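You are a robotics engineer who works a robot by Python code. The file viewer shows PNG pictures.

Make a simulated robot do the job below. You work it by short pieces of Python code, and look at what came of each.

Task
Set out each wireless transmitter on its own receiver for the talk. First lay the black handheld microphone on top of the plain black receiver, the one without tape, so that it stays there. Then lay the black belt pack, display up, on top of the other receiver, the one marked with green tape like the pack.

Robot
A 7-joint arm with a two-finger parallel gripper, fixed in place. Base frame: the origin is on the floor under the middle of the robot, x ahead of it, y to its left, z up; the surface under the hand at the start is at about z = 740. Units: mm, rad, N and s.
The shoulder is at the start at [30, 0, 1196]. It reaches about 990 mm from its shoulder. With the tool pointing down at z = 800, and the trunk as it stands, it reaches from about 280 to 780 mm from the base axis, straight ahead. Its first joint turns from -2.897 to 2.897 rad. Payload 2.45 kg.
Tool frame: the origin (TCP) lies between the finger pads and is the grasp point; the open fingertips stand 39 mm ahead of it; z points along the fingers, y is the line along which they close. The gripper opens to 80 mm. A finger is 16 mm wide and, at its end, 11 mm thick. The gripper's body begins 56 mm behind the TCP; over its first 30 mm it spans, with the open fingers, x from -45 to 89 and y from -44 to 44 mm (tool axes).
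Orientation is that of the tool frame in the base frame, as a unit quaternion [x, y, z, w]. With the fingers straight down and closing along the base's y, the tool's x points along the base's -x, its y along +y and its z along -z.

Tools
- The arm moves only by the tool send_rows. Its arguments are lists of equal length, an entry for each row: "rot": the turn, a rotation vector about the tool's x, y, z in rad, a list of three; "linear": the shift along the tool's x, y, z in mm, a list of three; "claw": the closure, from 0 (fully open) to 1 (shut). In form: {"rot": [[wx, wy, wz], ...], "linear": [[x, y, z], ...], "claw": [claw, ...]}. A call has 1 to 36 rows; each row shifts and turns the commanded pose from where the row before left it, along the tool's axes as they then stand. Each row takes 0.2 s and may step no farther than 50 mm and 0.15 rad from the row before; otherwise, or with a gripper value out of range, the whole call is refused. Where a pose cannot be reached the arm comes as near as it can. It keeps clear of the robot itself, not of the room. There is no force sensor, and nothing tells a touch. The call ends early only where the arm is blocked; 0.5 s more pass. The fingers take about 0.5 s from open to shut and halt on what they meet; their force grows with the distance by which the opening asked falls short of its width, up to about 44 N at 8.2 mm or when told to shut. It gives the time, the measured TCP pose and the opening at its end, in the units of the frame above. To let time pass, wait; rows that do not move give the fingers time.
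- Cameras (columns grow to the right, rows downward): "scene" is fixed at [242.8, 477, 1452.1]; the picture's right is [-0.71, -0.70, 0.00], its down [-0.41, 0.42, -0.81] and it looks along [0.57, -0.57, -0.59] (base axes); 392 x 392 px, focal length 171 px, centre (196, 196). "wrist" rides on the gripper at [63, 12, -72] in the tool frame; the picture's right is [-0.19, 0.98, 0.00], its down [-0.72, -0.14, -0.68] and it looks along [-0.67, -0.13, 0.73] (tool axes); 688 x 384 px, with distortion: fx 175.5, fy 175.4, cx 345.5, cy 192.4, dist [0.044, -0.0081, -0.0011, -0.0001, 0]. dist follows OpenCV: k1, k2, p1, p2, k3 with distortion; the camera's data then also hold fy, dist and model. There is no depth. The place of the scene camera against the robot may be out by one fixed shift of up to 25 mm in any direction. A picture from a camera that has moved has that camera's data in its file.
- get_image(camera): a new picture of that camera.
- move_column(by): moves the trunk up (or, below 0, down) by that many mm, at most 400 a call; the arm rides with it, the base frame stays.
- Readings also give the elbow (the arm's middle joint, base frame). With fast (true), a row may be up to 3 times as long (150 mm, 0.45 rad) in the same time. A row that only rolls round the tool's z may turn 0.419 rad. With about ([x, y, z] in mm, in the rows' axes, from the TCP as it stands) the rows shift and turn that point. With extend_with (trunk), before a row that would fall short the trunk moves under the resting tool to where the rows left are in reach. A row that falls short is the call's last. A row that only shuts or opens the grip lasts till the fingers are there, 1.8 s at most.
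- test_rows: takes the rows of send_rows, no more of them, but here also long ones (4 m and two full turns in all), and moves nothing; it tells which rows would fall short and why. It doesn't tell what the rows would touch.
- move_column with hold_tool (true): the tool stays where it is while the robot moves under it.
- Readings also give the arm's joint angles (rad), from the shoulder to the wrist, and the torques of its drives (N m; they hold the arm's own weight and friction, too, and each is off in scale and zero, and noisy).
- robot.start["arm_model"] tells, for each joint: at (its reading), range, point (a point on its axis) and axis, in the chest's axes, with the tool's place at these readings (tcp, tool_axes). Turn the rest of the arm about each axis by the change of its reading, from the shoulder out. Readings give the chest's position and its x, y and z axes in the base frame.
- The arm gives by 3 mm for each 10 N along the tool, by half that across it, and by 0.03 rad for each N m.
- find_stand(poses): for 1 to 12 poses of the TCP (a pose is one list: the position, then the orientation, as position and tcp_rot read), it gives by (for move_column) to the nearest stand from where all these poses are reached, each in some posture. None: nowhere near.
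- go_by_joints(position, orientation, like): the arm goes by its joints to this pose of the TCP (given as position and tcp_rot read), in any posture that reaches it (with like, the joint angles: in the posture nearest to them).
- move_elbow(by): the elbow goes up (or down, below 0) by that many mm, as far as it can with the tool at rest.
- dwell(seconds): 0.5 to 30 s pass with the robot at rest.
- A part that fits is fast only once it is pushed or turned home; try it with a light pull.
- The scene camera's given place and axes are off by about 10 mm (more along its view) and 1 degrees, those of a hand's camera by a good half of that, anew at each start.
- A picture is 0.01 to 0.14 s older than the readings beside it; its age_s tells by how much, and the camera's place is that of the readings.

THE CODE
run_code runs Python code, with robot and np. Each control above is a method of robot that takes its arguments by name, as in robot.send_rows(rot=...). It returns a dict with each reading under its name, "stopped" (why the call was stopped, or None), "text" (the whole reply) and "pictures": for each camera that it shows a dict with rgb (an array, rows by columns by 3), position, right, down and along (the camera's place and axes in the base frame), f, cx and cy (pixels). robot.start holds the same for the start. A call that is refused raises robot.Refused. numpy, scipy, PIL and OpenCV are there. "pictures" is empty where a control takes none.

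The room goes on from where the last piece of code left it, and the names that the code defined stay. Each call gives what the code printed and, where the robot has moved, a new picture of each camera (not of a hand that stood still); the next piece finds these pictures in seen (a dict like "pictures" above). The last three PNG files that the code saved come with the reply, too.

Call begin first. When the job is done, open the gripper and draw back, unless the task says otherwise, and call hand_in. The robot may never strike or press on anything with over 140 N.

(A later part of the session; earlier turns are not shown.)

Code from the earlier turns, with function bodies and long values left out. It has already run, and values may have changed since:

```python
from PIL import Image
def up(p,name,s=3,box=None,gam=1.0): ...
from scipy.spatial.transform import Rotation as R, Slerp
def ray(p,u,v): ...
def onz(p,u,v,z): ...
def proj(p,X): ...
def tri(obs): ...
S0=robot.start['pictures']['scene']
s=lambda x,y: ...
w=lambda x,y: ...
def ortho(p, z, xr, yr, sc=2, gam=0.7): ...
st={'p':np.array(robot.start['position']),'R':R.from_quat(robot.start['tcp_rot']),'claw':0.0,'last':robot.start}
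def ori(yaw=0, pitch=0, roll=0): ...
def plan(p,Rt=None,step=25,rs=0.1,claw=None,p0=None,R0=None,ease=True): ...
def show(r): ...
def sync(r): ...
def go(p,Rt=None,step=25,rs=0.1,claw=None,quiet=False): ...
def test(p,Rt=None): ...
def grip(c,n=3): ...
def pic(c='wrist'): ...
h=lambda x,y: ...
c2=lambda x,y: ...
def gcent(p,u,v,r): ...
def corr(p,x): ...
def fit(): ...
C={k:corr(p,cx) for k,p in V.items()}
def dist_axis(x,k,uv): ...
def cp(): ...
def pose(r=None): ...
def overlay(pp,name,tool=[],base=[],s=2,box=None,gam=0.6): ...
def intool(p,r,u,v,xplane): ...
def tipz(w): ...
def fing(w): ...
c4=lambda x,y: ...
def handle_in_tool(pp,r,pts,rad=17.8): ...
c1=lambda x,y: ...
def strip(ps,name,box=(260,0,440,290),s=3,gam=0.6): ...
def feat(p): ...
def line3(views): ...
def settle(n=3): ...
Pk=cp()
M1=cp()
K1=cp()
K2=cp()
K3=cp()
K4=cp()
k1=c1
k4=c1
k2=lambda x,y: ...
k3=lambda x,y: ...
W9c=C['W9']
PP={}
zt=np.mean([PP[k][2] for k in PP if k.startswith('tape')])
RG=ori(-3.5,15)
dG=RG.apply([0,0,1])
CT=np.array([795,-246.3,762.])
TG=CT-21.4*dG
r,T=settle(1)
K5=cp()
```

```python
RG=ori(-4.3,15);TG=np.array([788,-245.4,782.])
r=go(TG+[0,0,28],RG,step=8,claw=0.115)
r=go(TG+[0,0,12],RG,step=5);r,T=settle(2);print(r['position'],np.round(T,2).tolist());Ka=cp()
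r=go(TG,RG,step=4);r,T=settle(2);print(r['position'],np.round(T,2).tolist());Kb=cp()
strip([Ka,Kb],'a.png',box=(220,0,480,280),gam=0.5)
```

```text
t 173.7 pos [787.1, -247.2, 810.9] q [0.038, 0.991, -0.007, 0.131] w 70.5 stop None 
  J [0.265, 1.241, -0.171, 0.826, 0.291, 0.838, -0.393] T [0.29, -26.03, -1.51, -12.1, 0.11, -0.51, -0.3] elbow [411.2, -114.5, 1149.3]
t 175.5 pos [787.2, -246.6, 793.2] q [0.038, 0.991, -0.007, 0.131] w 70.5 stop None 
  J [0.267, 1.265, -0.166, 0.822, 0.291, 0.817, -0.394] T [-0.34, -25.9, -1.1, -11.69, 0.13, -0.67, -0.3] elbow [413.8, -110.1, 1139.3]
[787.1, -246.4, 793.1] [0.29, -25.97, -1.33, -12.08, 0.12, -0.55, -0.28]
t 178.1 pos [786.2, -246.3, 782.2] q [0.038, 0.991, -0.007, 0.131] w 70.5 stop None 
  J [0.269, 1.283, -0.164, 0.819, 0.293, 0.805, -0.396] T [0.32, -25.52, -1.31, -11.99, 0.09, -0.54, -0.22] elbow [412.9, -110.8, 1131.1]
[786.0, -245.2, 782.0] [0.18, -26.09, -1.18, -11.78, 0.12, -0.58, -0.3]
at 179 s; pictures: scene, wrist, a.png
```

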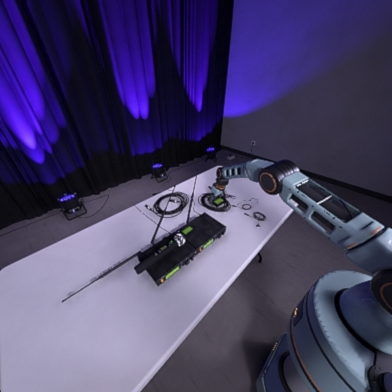

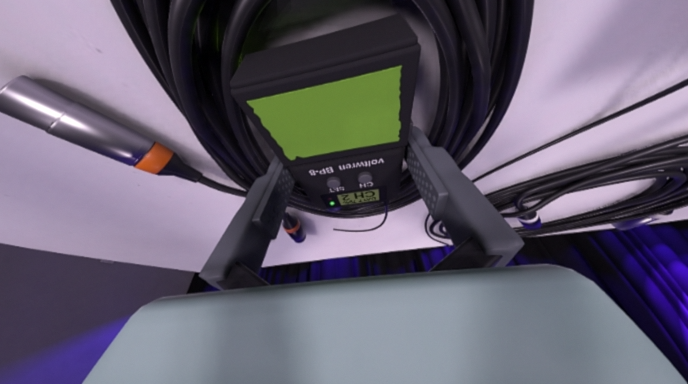

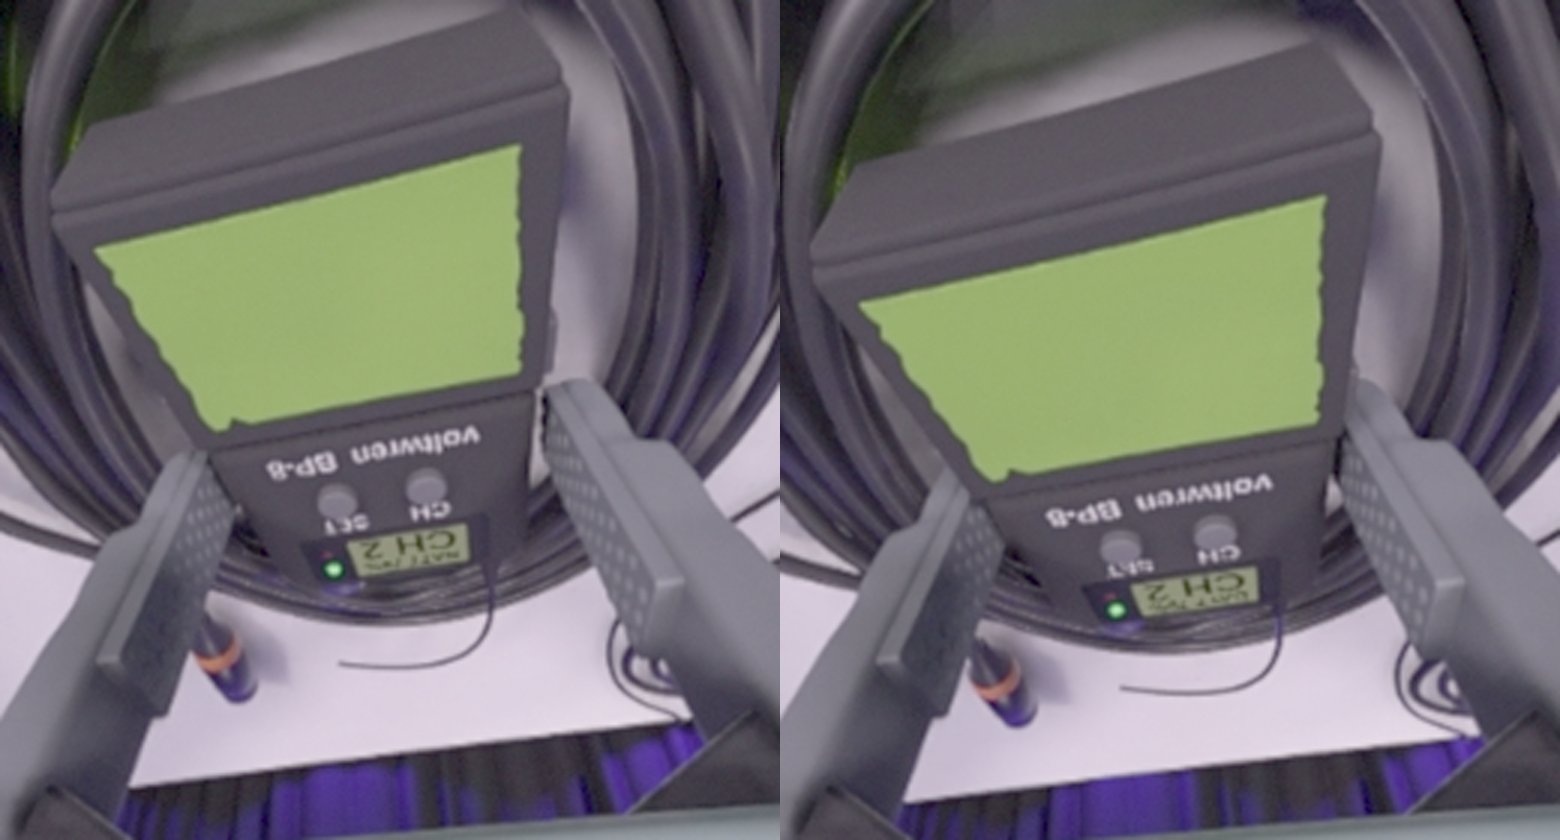

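```python
TG=TG+[4,-0.3,0]
r=go(TG,RG,step=3);r,T=settle(1);print(r['position'],np.round(T,2).tolist());Kb=cp()
cl=[0.16,0.2,0.24,0.28,0.32,0.4,1,1]
r=robot.send_rows(rot=[[0,0,0]]*len(cl),linear=[[0,0,0]]*len(cl),claw=cl);st['claw']=1.0;st['last']=r;show(r)
Kc=cp()
r=go(TG+[0,0,6],RG,step=3);r,T=settle(2);print(r['position'],r['gripper_width'],np.round(T,2).tolist());Kd=cp()
strip([Kb,Kc,Kd],'a.png',box=(220,0,480,280),s=2,gam=0.5)
def featp(p): return np.round(np.r_[gcent(p,331,200,7),gcent(p,335,110,75)],2).tolist()
for p in (Kb,Kc,Kd): print(featp(p))
```

```text
t 180.4 pos [790.0, -246.8, 781.1] q [0.038, 0.991, -0.007, 0.131] w 70.5 stop None 
  J [0.269, 1.304, -0.166, 0.777, 0.291, 0.826, -0.389] T [0.96, -25.93, -1.33, -12.33, 0.11, -0.52, -0.24] elbow [417.5, -114.0, 1125.1]
[790.0, -246.9, 781.2] [0.15, -26.39, -0.8, -11.9, 0.14, -0.58, -0.29]
t 183.2 pos [790.6, -247.1, 780.2] q [0.038, 0.991, -0.007, 0.13] w 65.4 stop None 
  J [0.269, 1.307, -0.166, 0.771, 0.29, 0.829, -0.386] T [0.35, -26.72, -1.4, -12.66, 0.15, -0.61, -0.24] elbow [414.6, -112.6, 1123.6]
t 184.8 pos [790.8, -246.1, 787.1] q [0.038, 0.991, -0.007, 0.13] w 65.4 stop None 
  J [0.267, 1.293, -0.166, 0.782, 0.29, 0.831, -0.386] T [0.51, -27.22, -0.89, -12.56, 0.18, -0.67, -0.28] elbow [416.0, -113.1, 1130.3]
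[790.8, -246.1, 787.2] 65.4 [0.28, -26.9, -1.12, -12.66, 0.11, -0.6, -0.3]
[331.07, 200.64, 335.74, 103.67]
[329.15, 201.19, 333.55, 104.51]
[329.13, 201.19, 333.55, 104.5]
at 186 s; pictures: scene, wrist, a.png
```

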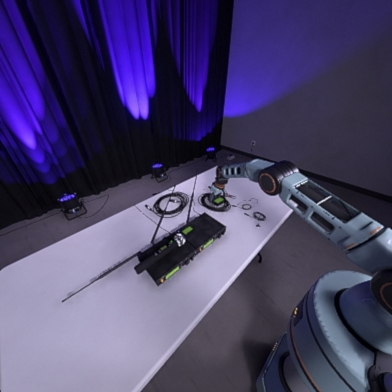

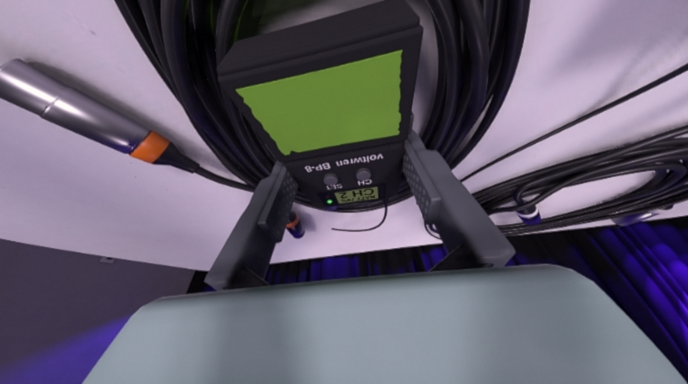

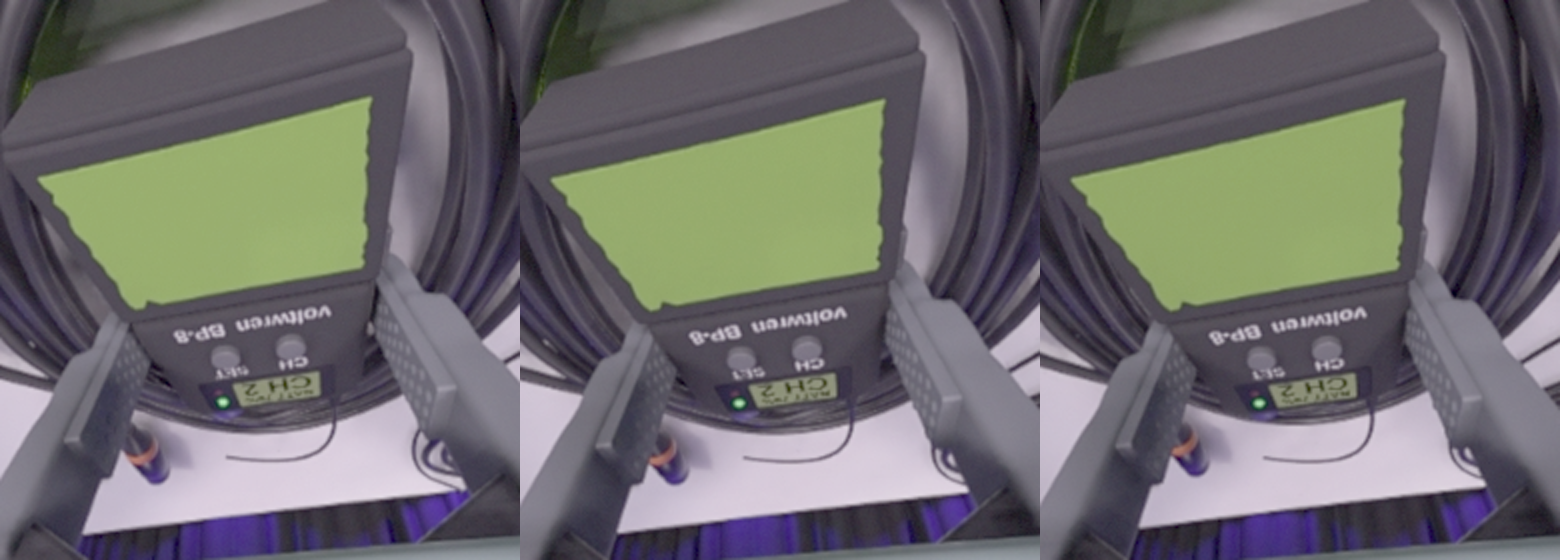

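```python
r=go(TG+[0,0,20],RG,step=4);Ke=cp();print(featp(Ke))
assert r['gripper_width']>62
r=go(TG+[0,0,45],RG,step=6);Kf=cp();print(featp(Kf))
assert r['gripper_width']>62
r=go(TG+[-5,0,80],RG,step=10);Kg=cp();print(featp(Kg))
strip([Ke,Kf,Kg],'a.png',box=(220,0,480,280),s=2,gam=0.5)
up(pic('scene'),'b.png',6,(110,150,280,310),0.7)
```

```text
t 187.5 pos [790.9, -246.1, 803.0] q [0.038, 0.991, -0.007, 0.13] w 65.4 stop None 
  J [0.267, 1.271, -0.168, 0.785, 0.286, 0.85, -0.384] T [0.23, -26.86, -1.43, -12.91, 0.08, -0.57, -0.24] elbow [412.1, -111.5, 1137.4]
[329.13, 201.18, 333.55, 104.5]
t 189.6 pos [791.5, -247.2, 827.1] q [0.038, 0.991, -0.007, 0.13] w 65.4 stop None 
  J [0.267, 1.23, -0.169, 0.801, 0.281, 0.874, -0.38] T [0.58, -26.38, -1.37, -13.3, 0.09, -0.58, -0.24] elbow [409.7, -111.2, 1154.7]
[329.15, 201.17, 333.54, 104.5]
t 191.4 pos [787.2, -247.1, 863.7] q [0.038, 0.991, -0.007, 0.13] w 65.4 stop None 
  J [0.264, 1.168, -0.171, 0.834, 0.274, 0.902, -0.379] T [0.17, -26.37, -1.46, -13.42, 0.08, -0.53, -0.26] elbow [404.2, -110.4, 1178.8]
[329.13, 201.17, 333.54, 104.48]
at 191 s; pictures: scene, wrist, a.png, b.png
```

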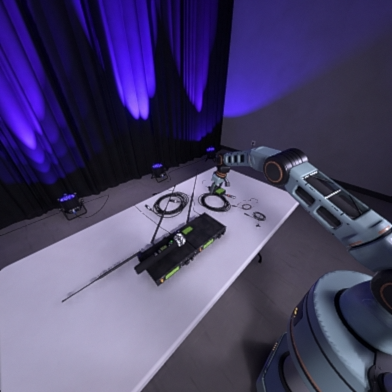

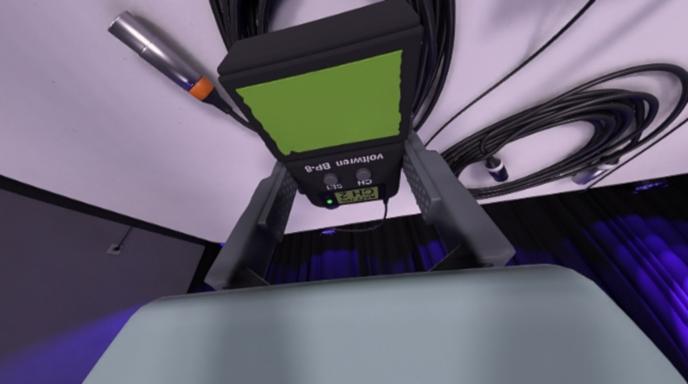

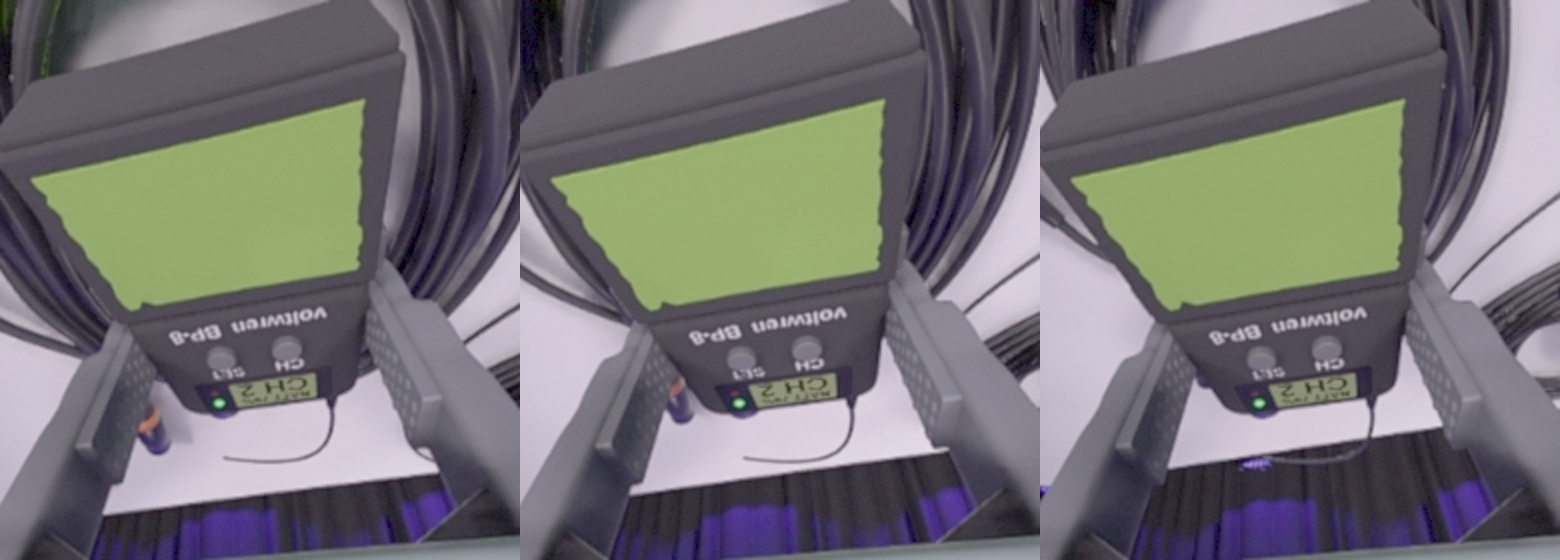

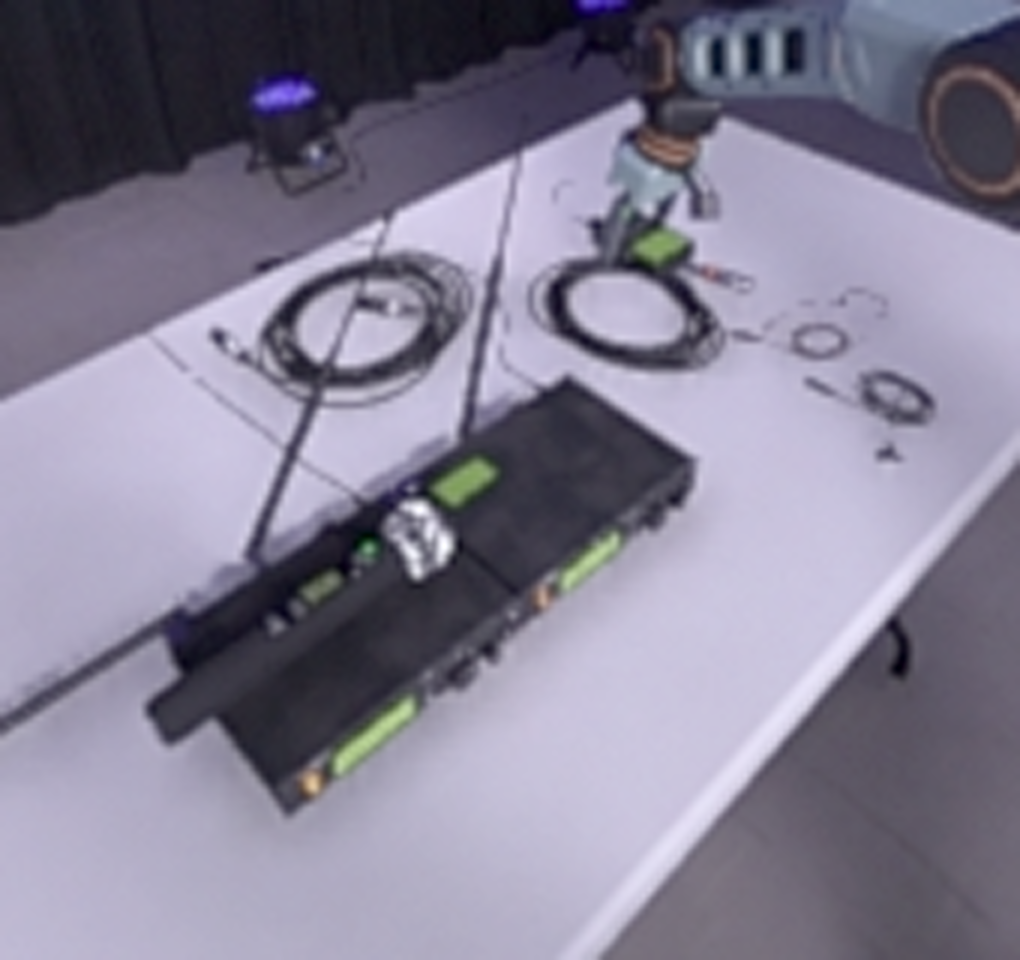

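```python
RP=ori(-6,15)
r=go([655,-240,862],RP,step=15);print(featp(cp()))
assert r['gripper_width']>62
r=go([655,-60,855],RP,step=15);print(featp(cp()))
assert r['gripper_width']>62
r=go([660,-24,836],RP,step=8);Kh=cp();print(featp(Kh))
up(Kh,'a.png',2,None,0.5)
up(pic('scene'),'b.png',6,(110,150,280,310),0.7)
```

```text
t 194.3 pos [655.5, -242.8, 862.4] q [0.052, 0.99, -0.006, 0.13] w 65.4 stop None 
  J [0.318, 0.841, -0.112, 1.518, 0.3, 0.553, -0.517] T [0.92, -22.63, -1.0, -10.63, 0.09, -0.57, -0.34] elbow [339.9, -107.7, 1293.3]
[329.16, 201.19, 333.53, 104.48]
t 197.9 pos [654.8, -59.7, 855.6] q [0.052, 0.99, -0.006, 0.13] w 65.4 stop None 
  J [-0.047, 0.771, -0.199, 1.698, 0.316, 0.44, -0.244] T [0.58, -21.2, -1.59, -9.85, 0.1, -0.69, -0.3] elbow [341.6, 7.1, 1311.2]
[329.15, 201.17, 333.51, 104.49]
t 200.0 pos [658.0, -25.0, 838.5] q [0.052, 0.99, -0.006, 0.13] w 65.4 stop None 
  J [-0.115, 0.806, -0.209, 1.691, 0.321, 0.414, -0.185] T [0.2, -21.16, -1.74, -9.55, 0.11, -0.75, -0.28] elbow [347.6, 28.0, 1305.9]
[329.15, 201.17, 333.51, 104.49]
at 200 s; pictures: scene, wrist, a.png, b.png
```

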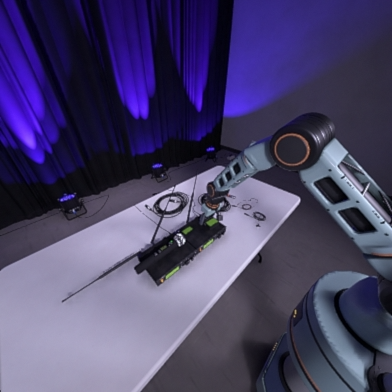

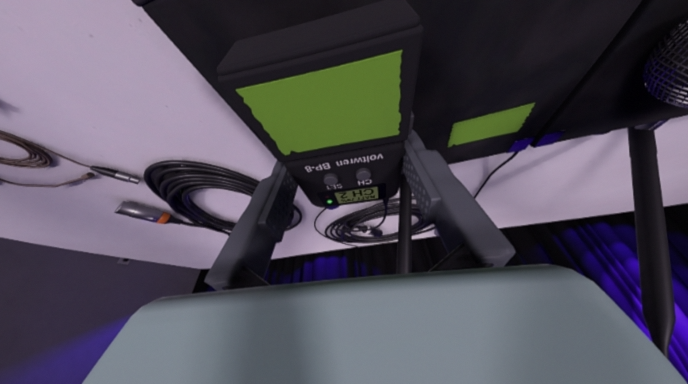

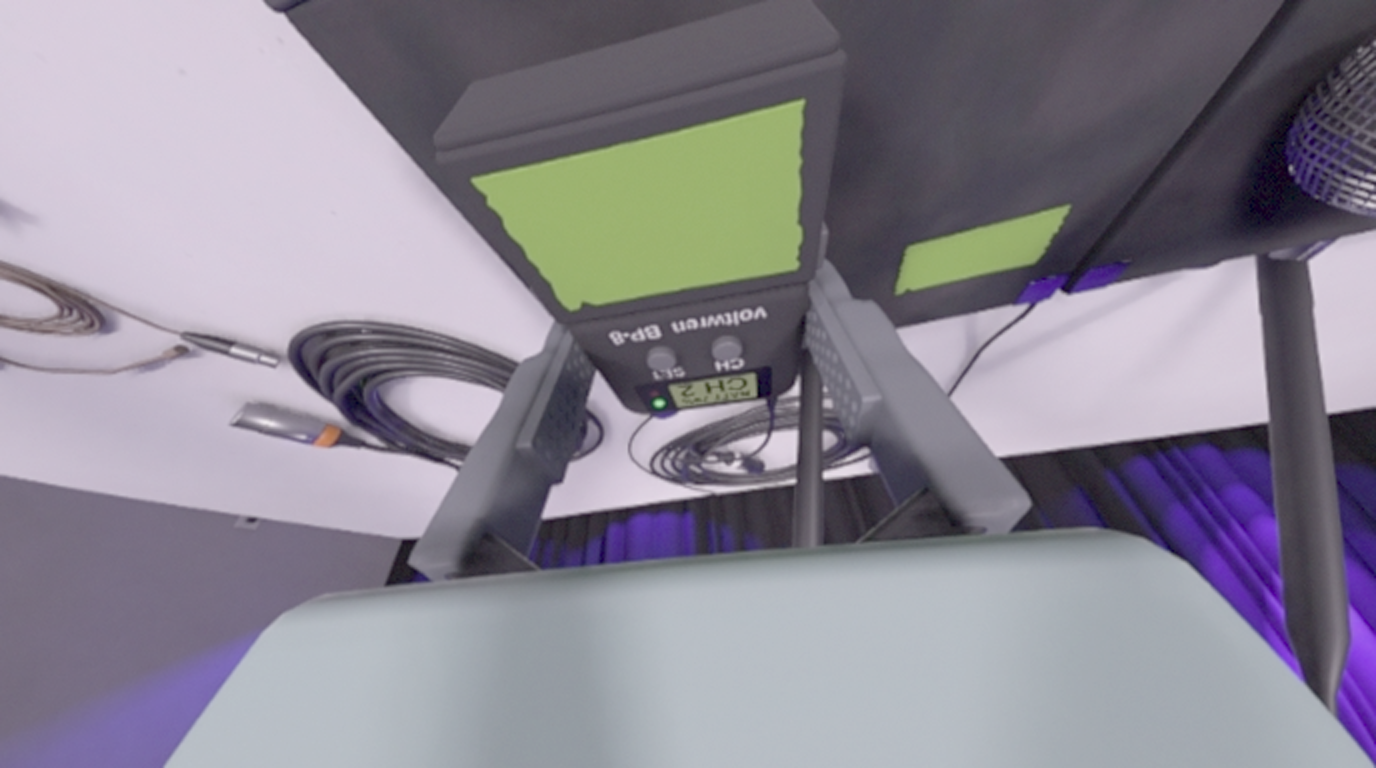

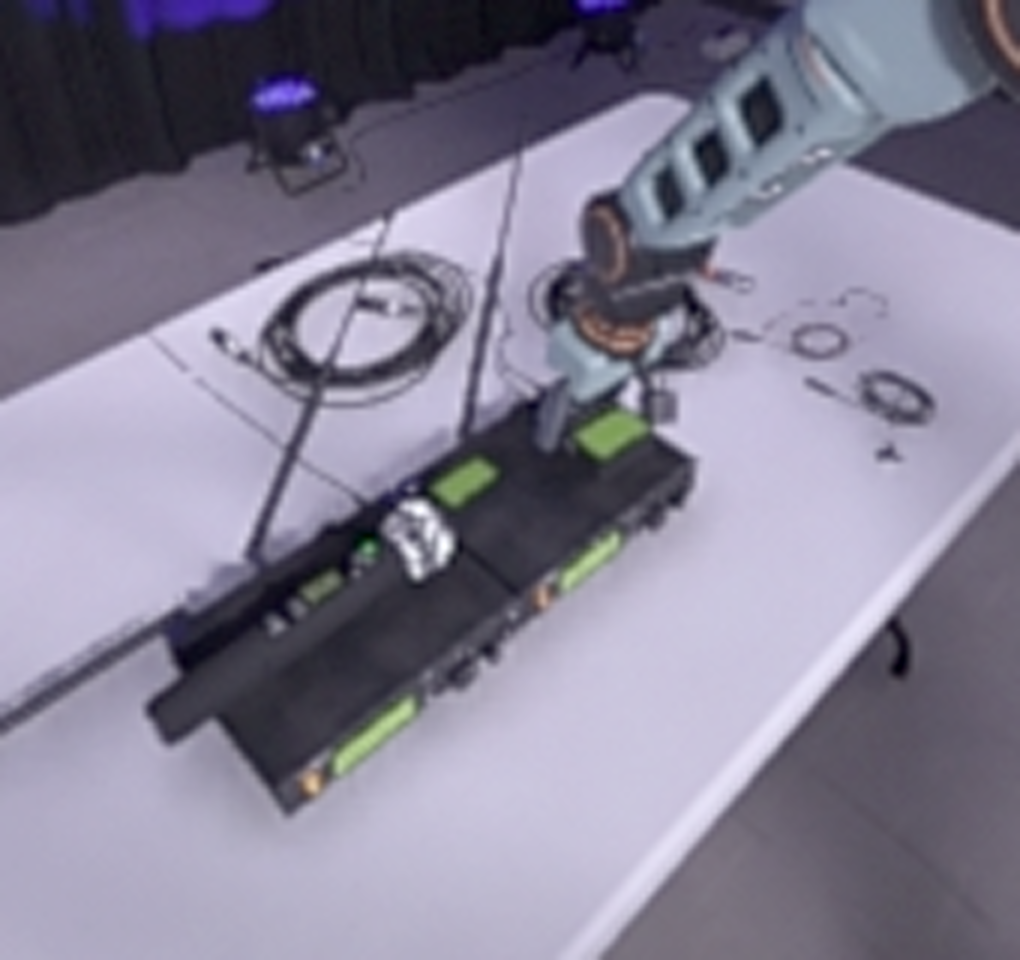

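```python
QX,QY=665,-21
r=go([QX,QY,828],RP,step=4,quiet=True);r,T0=settle();print(r['position'],np.round(T0,2).tolist())
for z in (826,824.8,823.6,822.5,821.5,820.5):
    r=go([QX,QY,z],RP,step=3,quiet=True);r,T=settle();Ki=cp();print(z,r['position'],np.round(T,2).tolist(),featp(Ki))
    if T[1]>T0[1]+0.8: break
```

```text
[664.4, -22.2, 829.7] [0.16, -21.39, -2.01, -9.88, 0.06, -0.6, -0.27]
826 [664.2, -20.7, 826.7] [0.44, -21.46, -1.95, -9.78, 0.06, -0.61, -0.29] [329.15, 201.17, 333.51, 104.48]
824.8 [665.8, -22.3, 824.8] [0.26, -21.65, -2.03, -9.6, 0.09, -0.63, -0.27] [329.13, 201.16, 333.51, 104.48]
823.6 [663.6, -21.7, 825.1] [0.22, -21.62, -1.88, -9.72, 0.07, -0.64, -0.28] [329.14, 201.16, 333.52, 104.48]
822.5 [665.6, -21.3, 824.4] [0.23, -21.28, -1.81, -9.53, 0.09, -0.63, -0.28] [329.14, 201.19, 333.51, 104.48]
821.5 [665.7, -21.3, 824.4] [0.32, -20.27, -1.9, -9.3, 0.06, -0.62, -0.29] [329.15, 201.16, 333.52, 104.47]
at 214 s; pictures: scene, wrist
```

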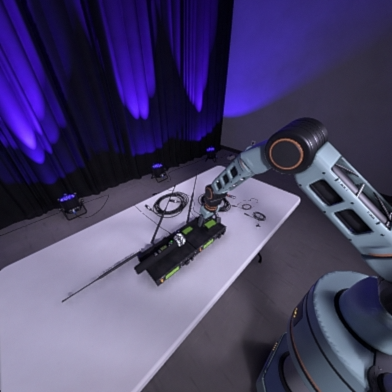

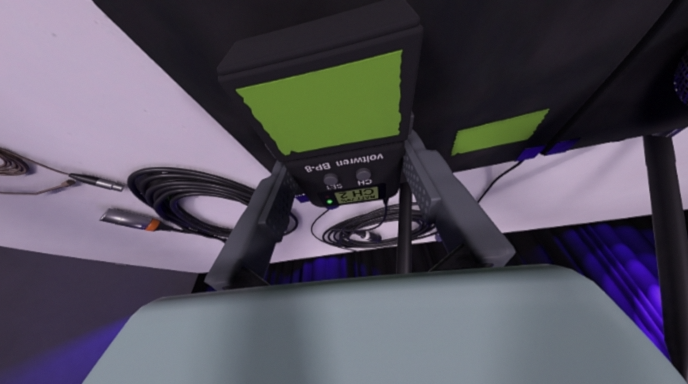

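```python
cl=[0.27,0.23,0.19,0.15,0.11,0.11]
r=robot.send_rows(rot=[[0,0,0]]*len(cl),linear=[[0,0,0]]*len(cl),claw=cl);st['claw']=0.11;st['last']=r;show(r)
Kj=cp();print(featp(Kj))
r=go([QX,QY,828],RP,step=3,quiet=True)
r=grip(0.0)
r=go([QX,QY,870],RP,step=8)
Kk=cp()
r=go([610,QY,900],ori(0),step=15)
Kl=cp();up(Kl,'a.png',2,None,0.55)
```

```text
t 216.5 pos [665.8, -21.3, 822.5] q [0.051, 0.99, -0.007, 0.129] w 71.0 stop None 
  J [-0.117, 0.845, -0.204, 1.663, 0.325, 0.403, -0.18] T [0.48, -20.92, -1.78, -9.37, 0.04, -0.55, -0.32] elbow [359.6, 30.8, 1293.9]
[329.29, 203.07, 333.86, 106.36]
t 219.1 pos [665.6, -22.7, 828.8] q [0.051, 0.99, -0.007, 0.129] w 80.1 stop None 
  J [-0.119, 0.834, -0.208, 1.663, 0.321, 0.415, -0.176] T [0.22, -20.41, -1.7, -9.29, 0.07, -0.56, -0.25] elbow [353.8, 31.1, 1296.6]
t 221.3 pos [665.0, -22.5, 869.6] q [0.052, 0.99, -0.007, 0.128] w 80.1 stop None 
  J [-0.138, 0.763, -0.234, 1.669, 0.3, 0.483, -0.159] T [-0.34, -20.47, -2.04, -10.36, 0.0, -0.46, -0.25] elbow [337.1, 31.5, 1317.9]
t 223.3 pos [608.6, -22.3, 900.7] q [0.0, 1.0, 0.002, 0.0] w 80.1 stop None 
  J [-0.152, 0.7, -0.265, 1.672, 0.241, 0.801, -0.223] T [0.77, -19.3, -1.69, -10.3, 0.11, -0.19, -0.31] elbow [316.1, 35.3, 1338.6]
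at 223 s; pictures: scene, wrist, a.png
```

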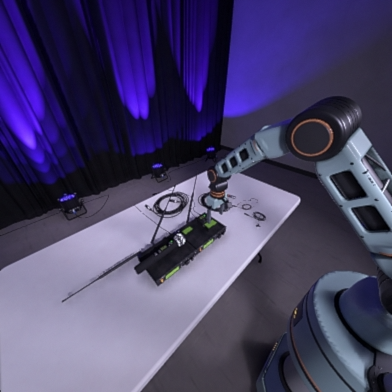

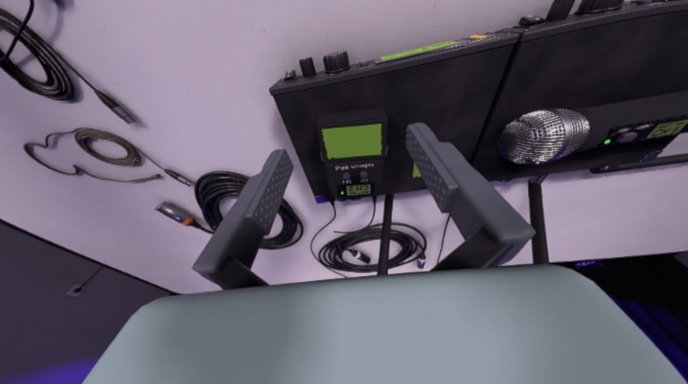

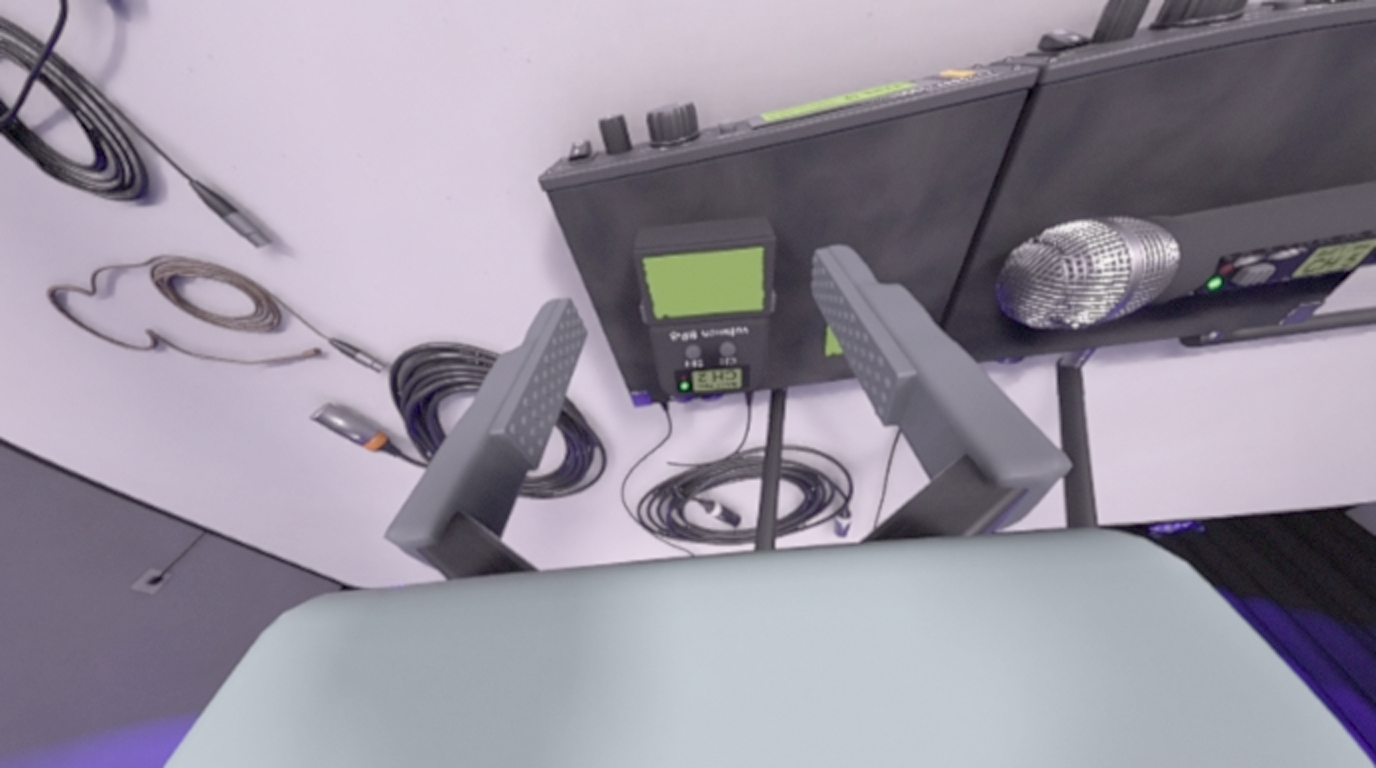

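```python
r=go([540,120,960],ori(0),step=25,quiet=True)
r=robot.move_column(by=140,hold_tool=True);sync(r);show(r)
F1=cp();r=robot.dwell(seconds=20);F2=cp()
zl=828.5
print('mic LED at release',onz(Pk,367,241.1,zl))
for nm,p in (('M1',M1),('Kl',Kl),('F1',F1),('F2',F2)):
    uv=proj(p,onz(Pk,367,241.1,zl))[0];print(nm,onz(p,*gcent(p,*uv,5),zl))
up(F2,'a.png',2,None,0.55)
r=go([420,-250,1010],ori(0),step=30)
SF=pic('scene')
strip([S0,SF],'b.png',box=(50,150,300,320),s=3,gam=0.7)
```

```text
t 228.4 pos [540.5, 120.2, 959.8] q [0.0, 1.0, 0.002, 0.0] w 80.1 stop None 
  J [-0.393, 0.744, -0.211, 1.88, 0.281, 0.548, -0.005] T [0.84, -18.93, -1.44, -7.44, 0.09, -0.32, -0.3] elbow [310.7, 105.4, 1464.1]
mic LED at release [669.5 201.7 828.5]
M1 [669.5 200.  828.5]
Kl [671.8 200.7 828.5]
F1 [671.2 199.5 828.5]
F2 [669.5 198.9 828.5]
t 252.2 pos [420.5, -250.1, 1011.9] q [0.0, 1.0, -0.003, 0.001] w 80.1 stop None 
  J [0.419, 0.543, -0.18, 2.084, 0.18, 0.524, -0.73] T [-0.29, -16.39, -1.14, -7.53, -0.05, -0.37, -0.26] elbow [248.6, -105.9, 1517.1]
at 252 s; pictures: scene, wrist, a.png, b.png
```

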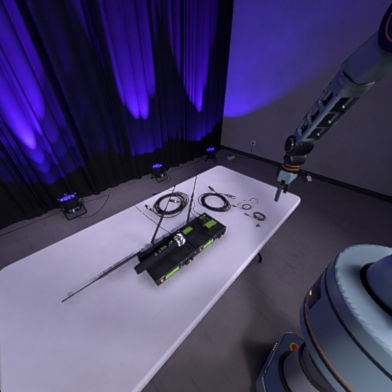

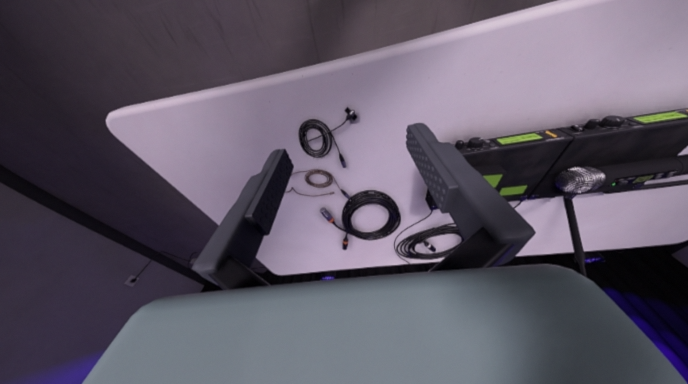

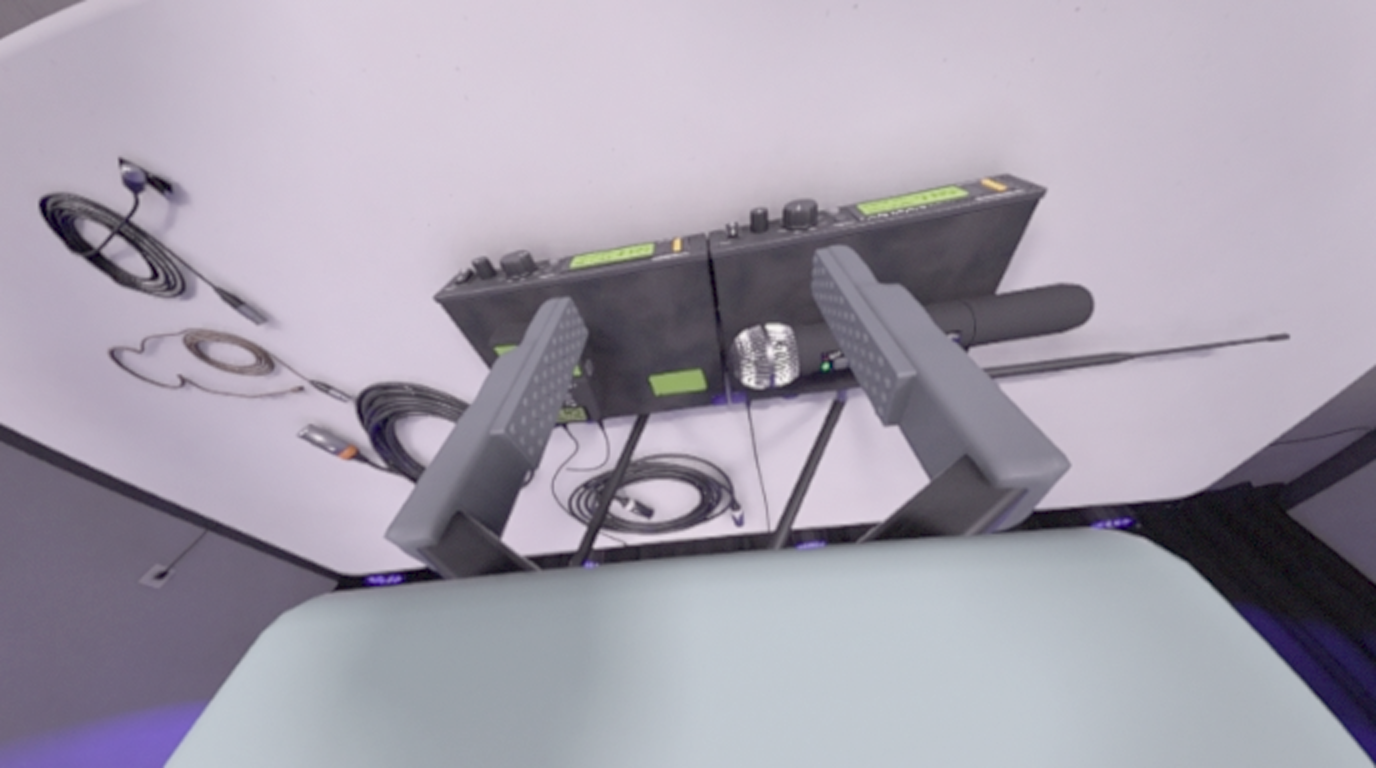

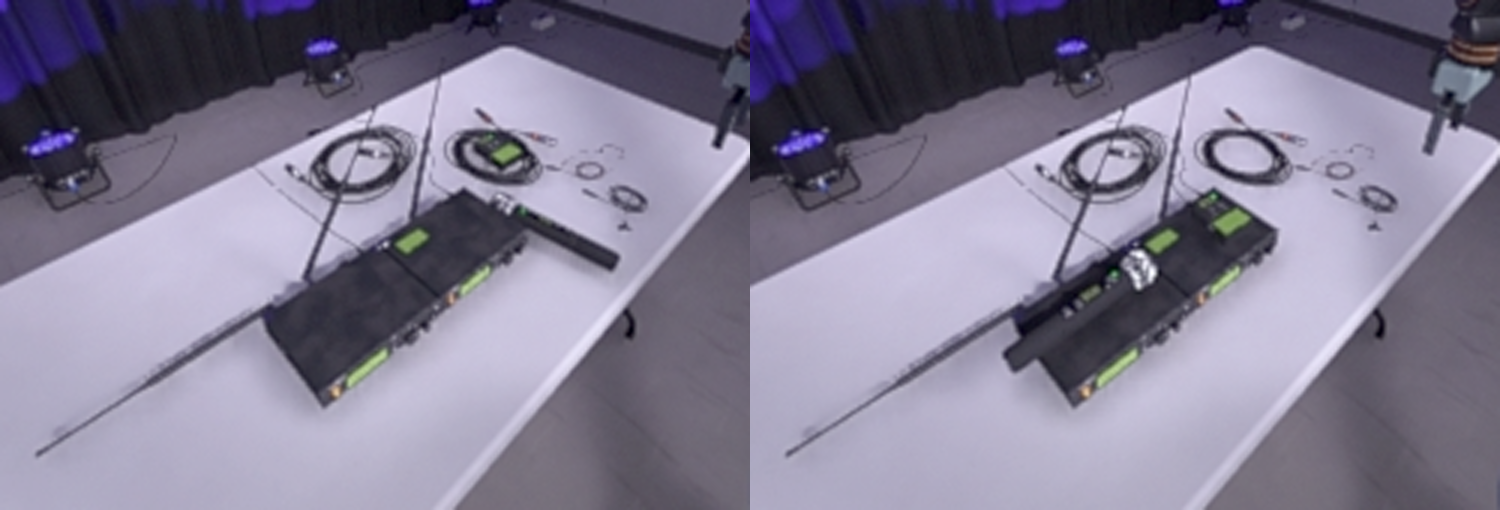

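Request:
hand_in()

```text
Handed in.
```

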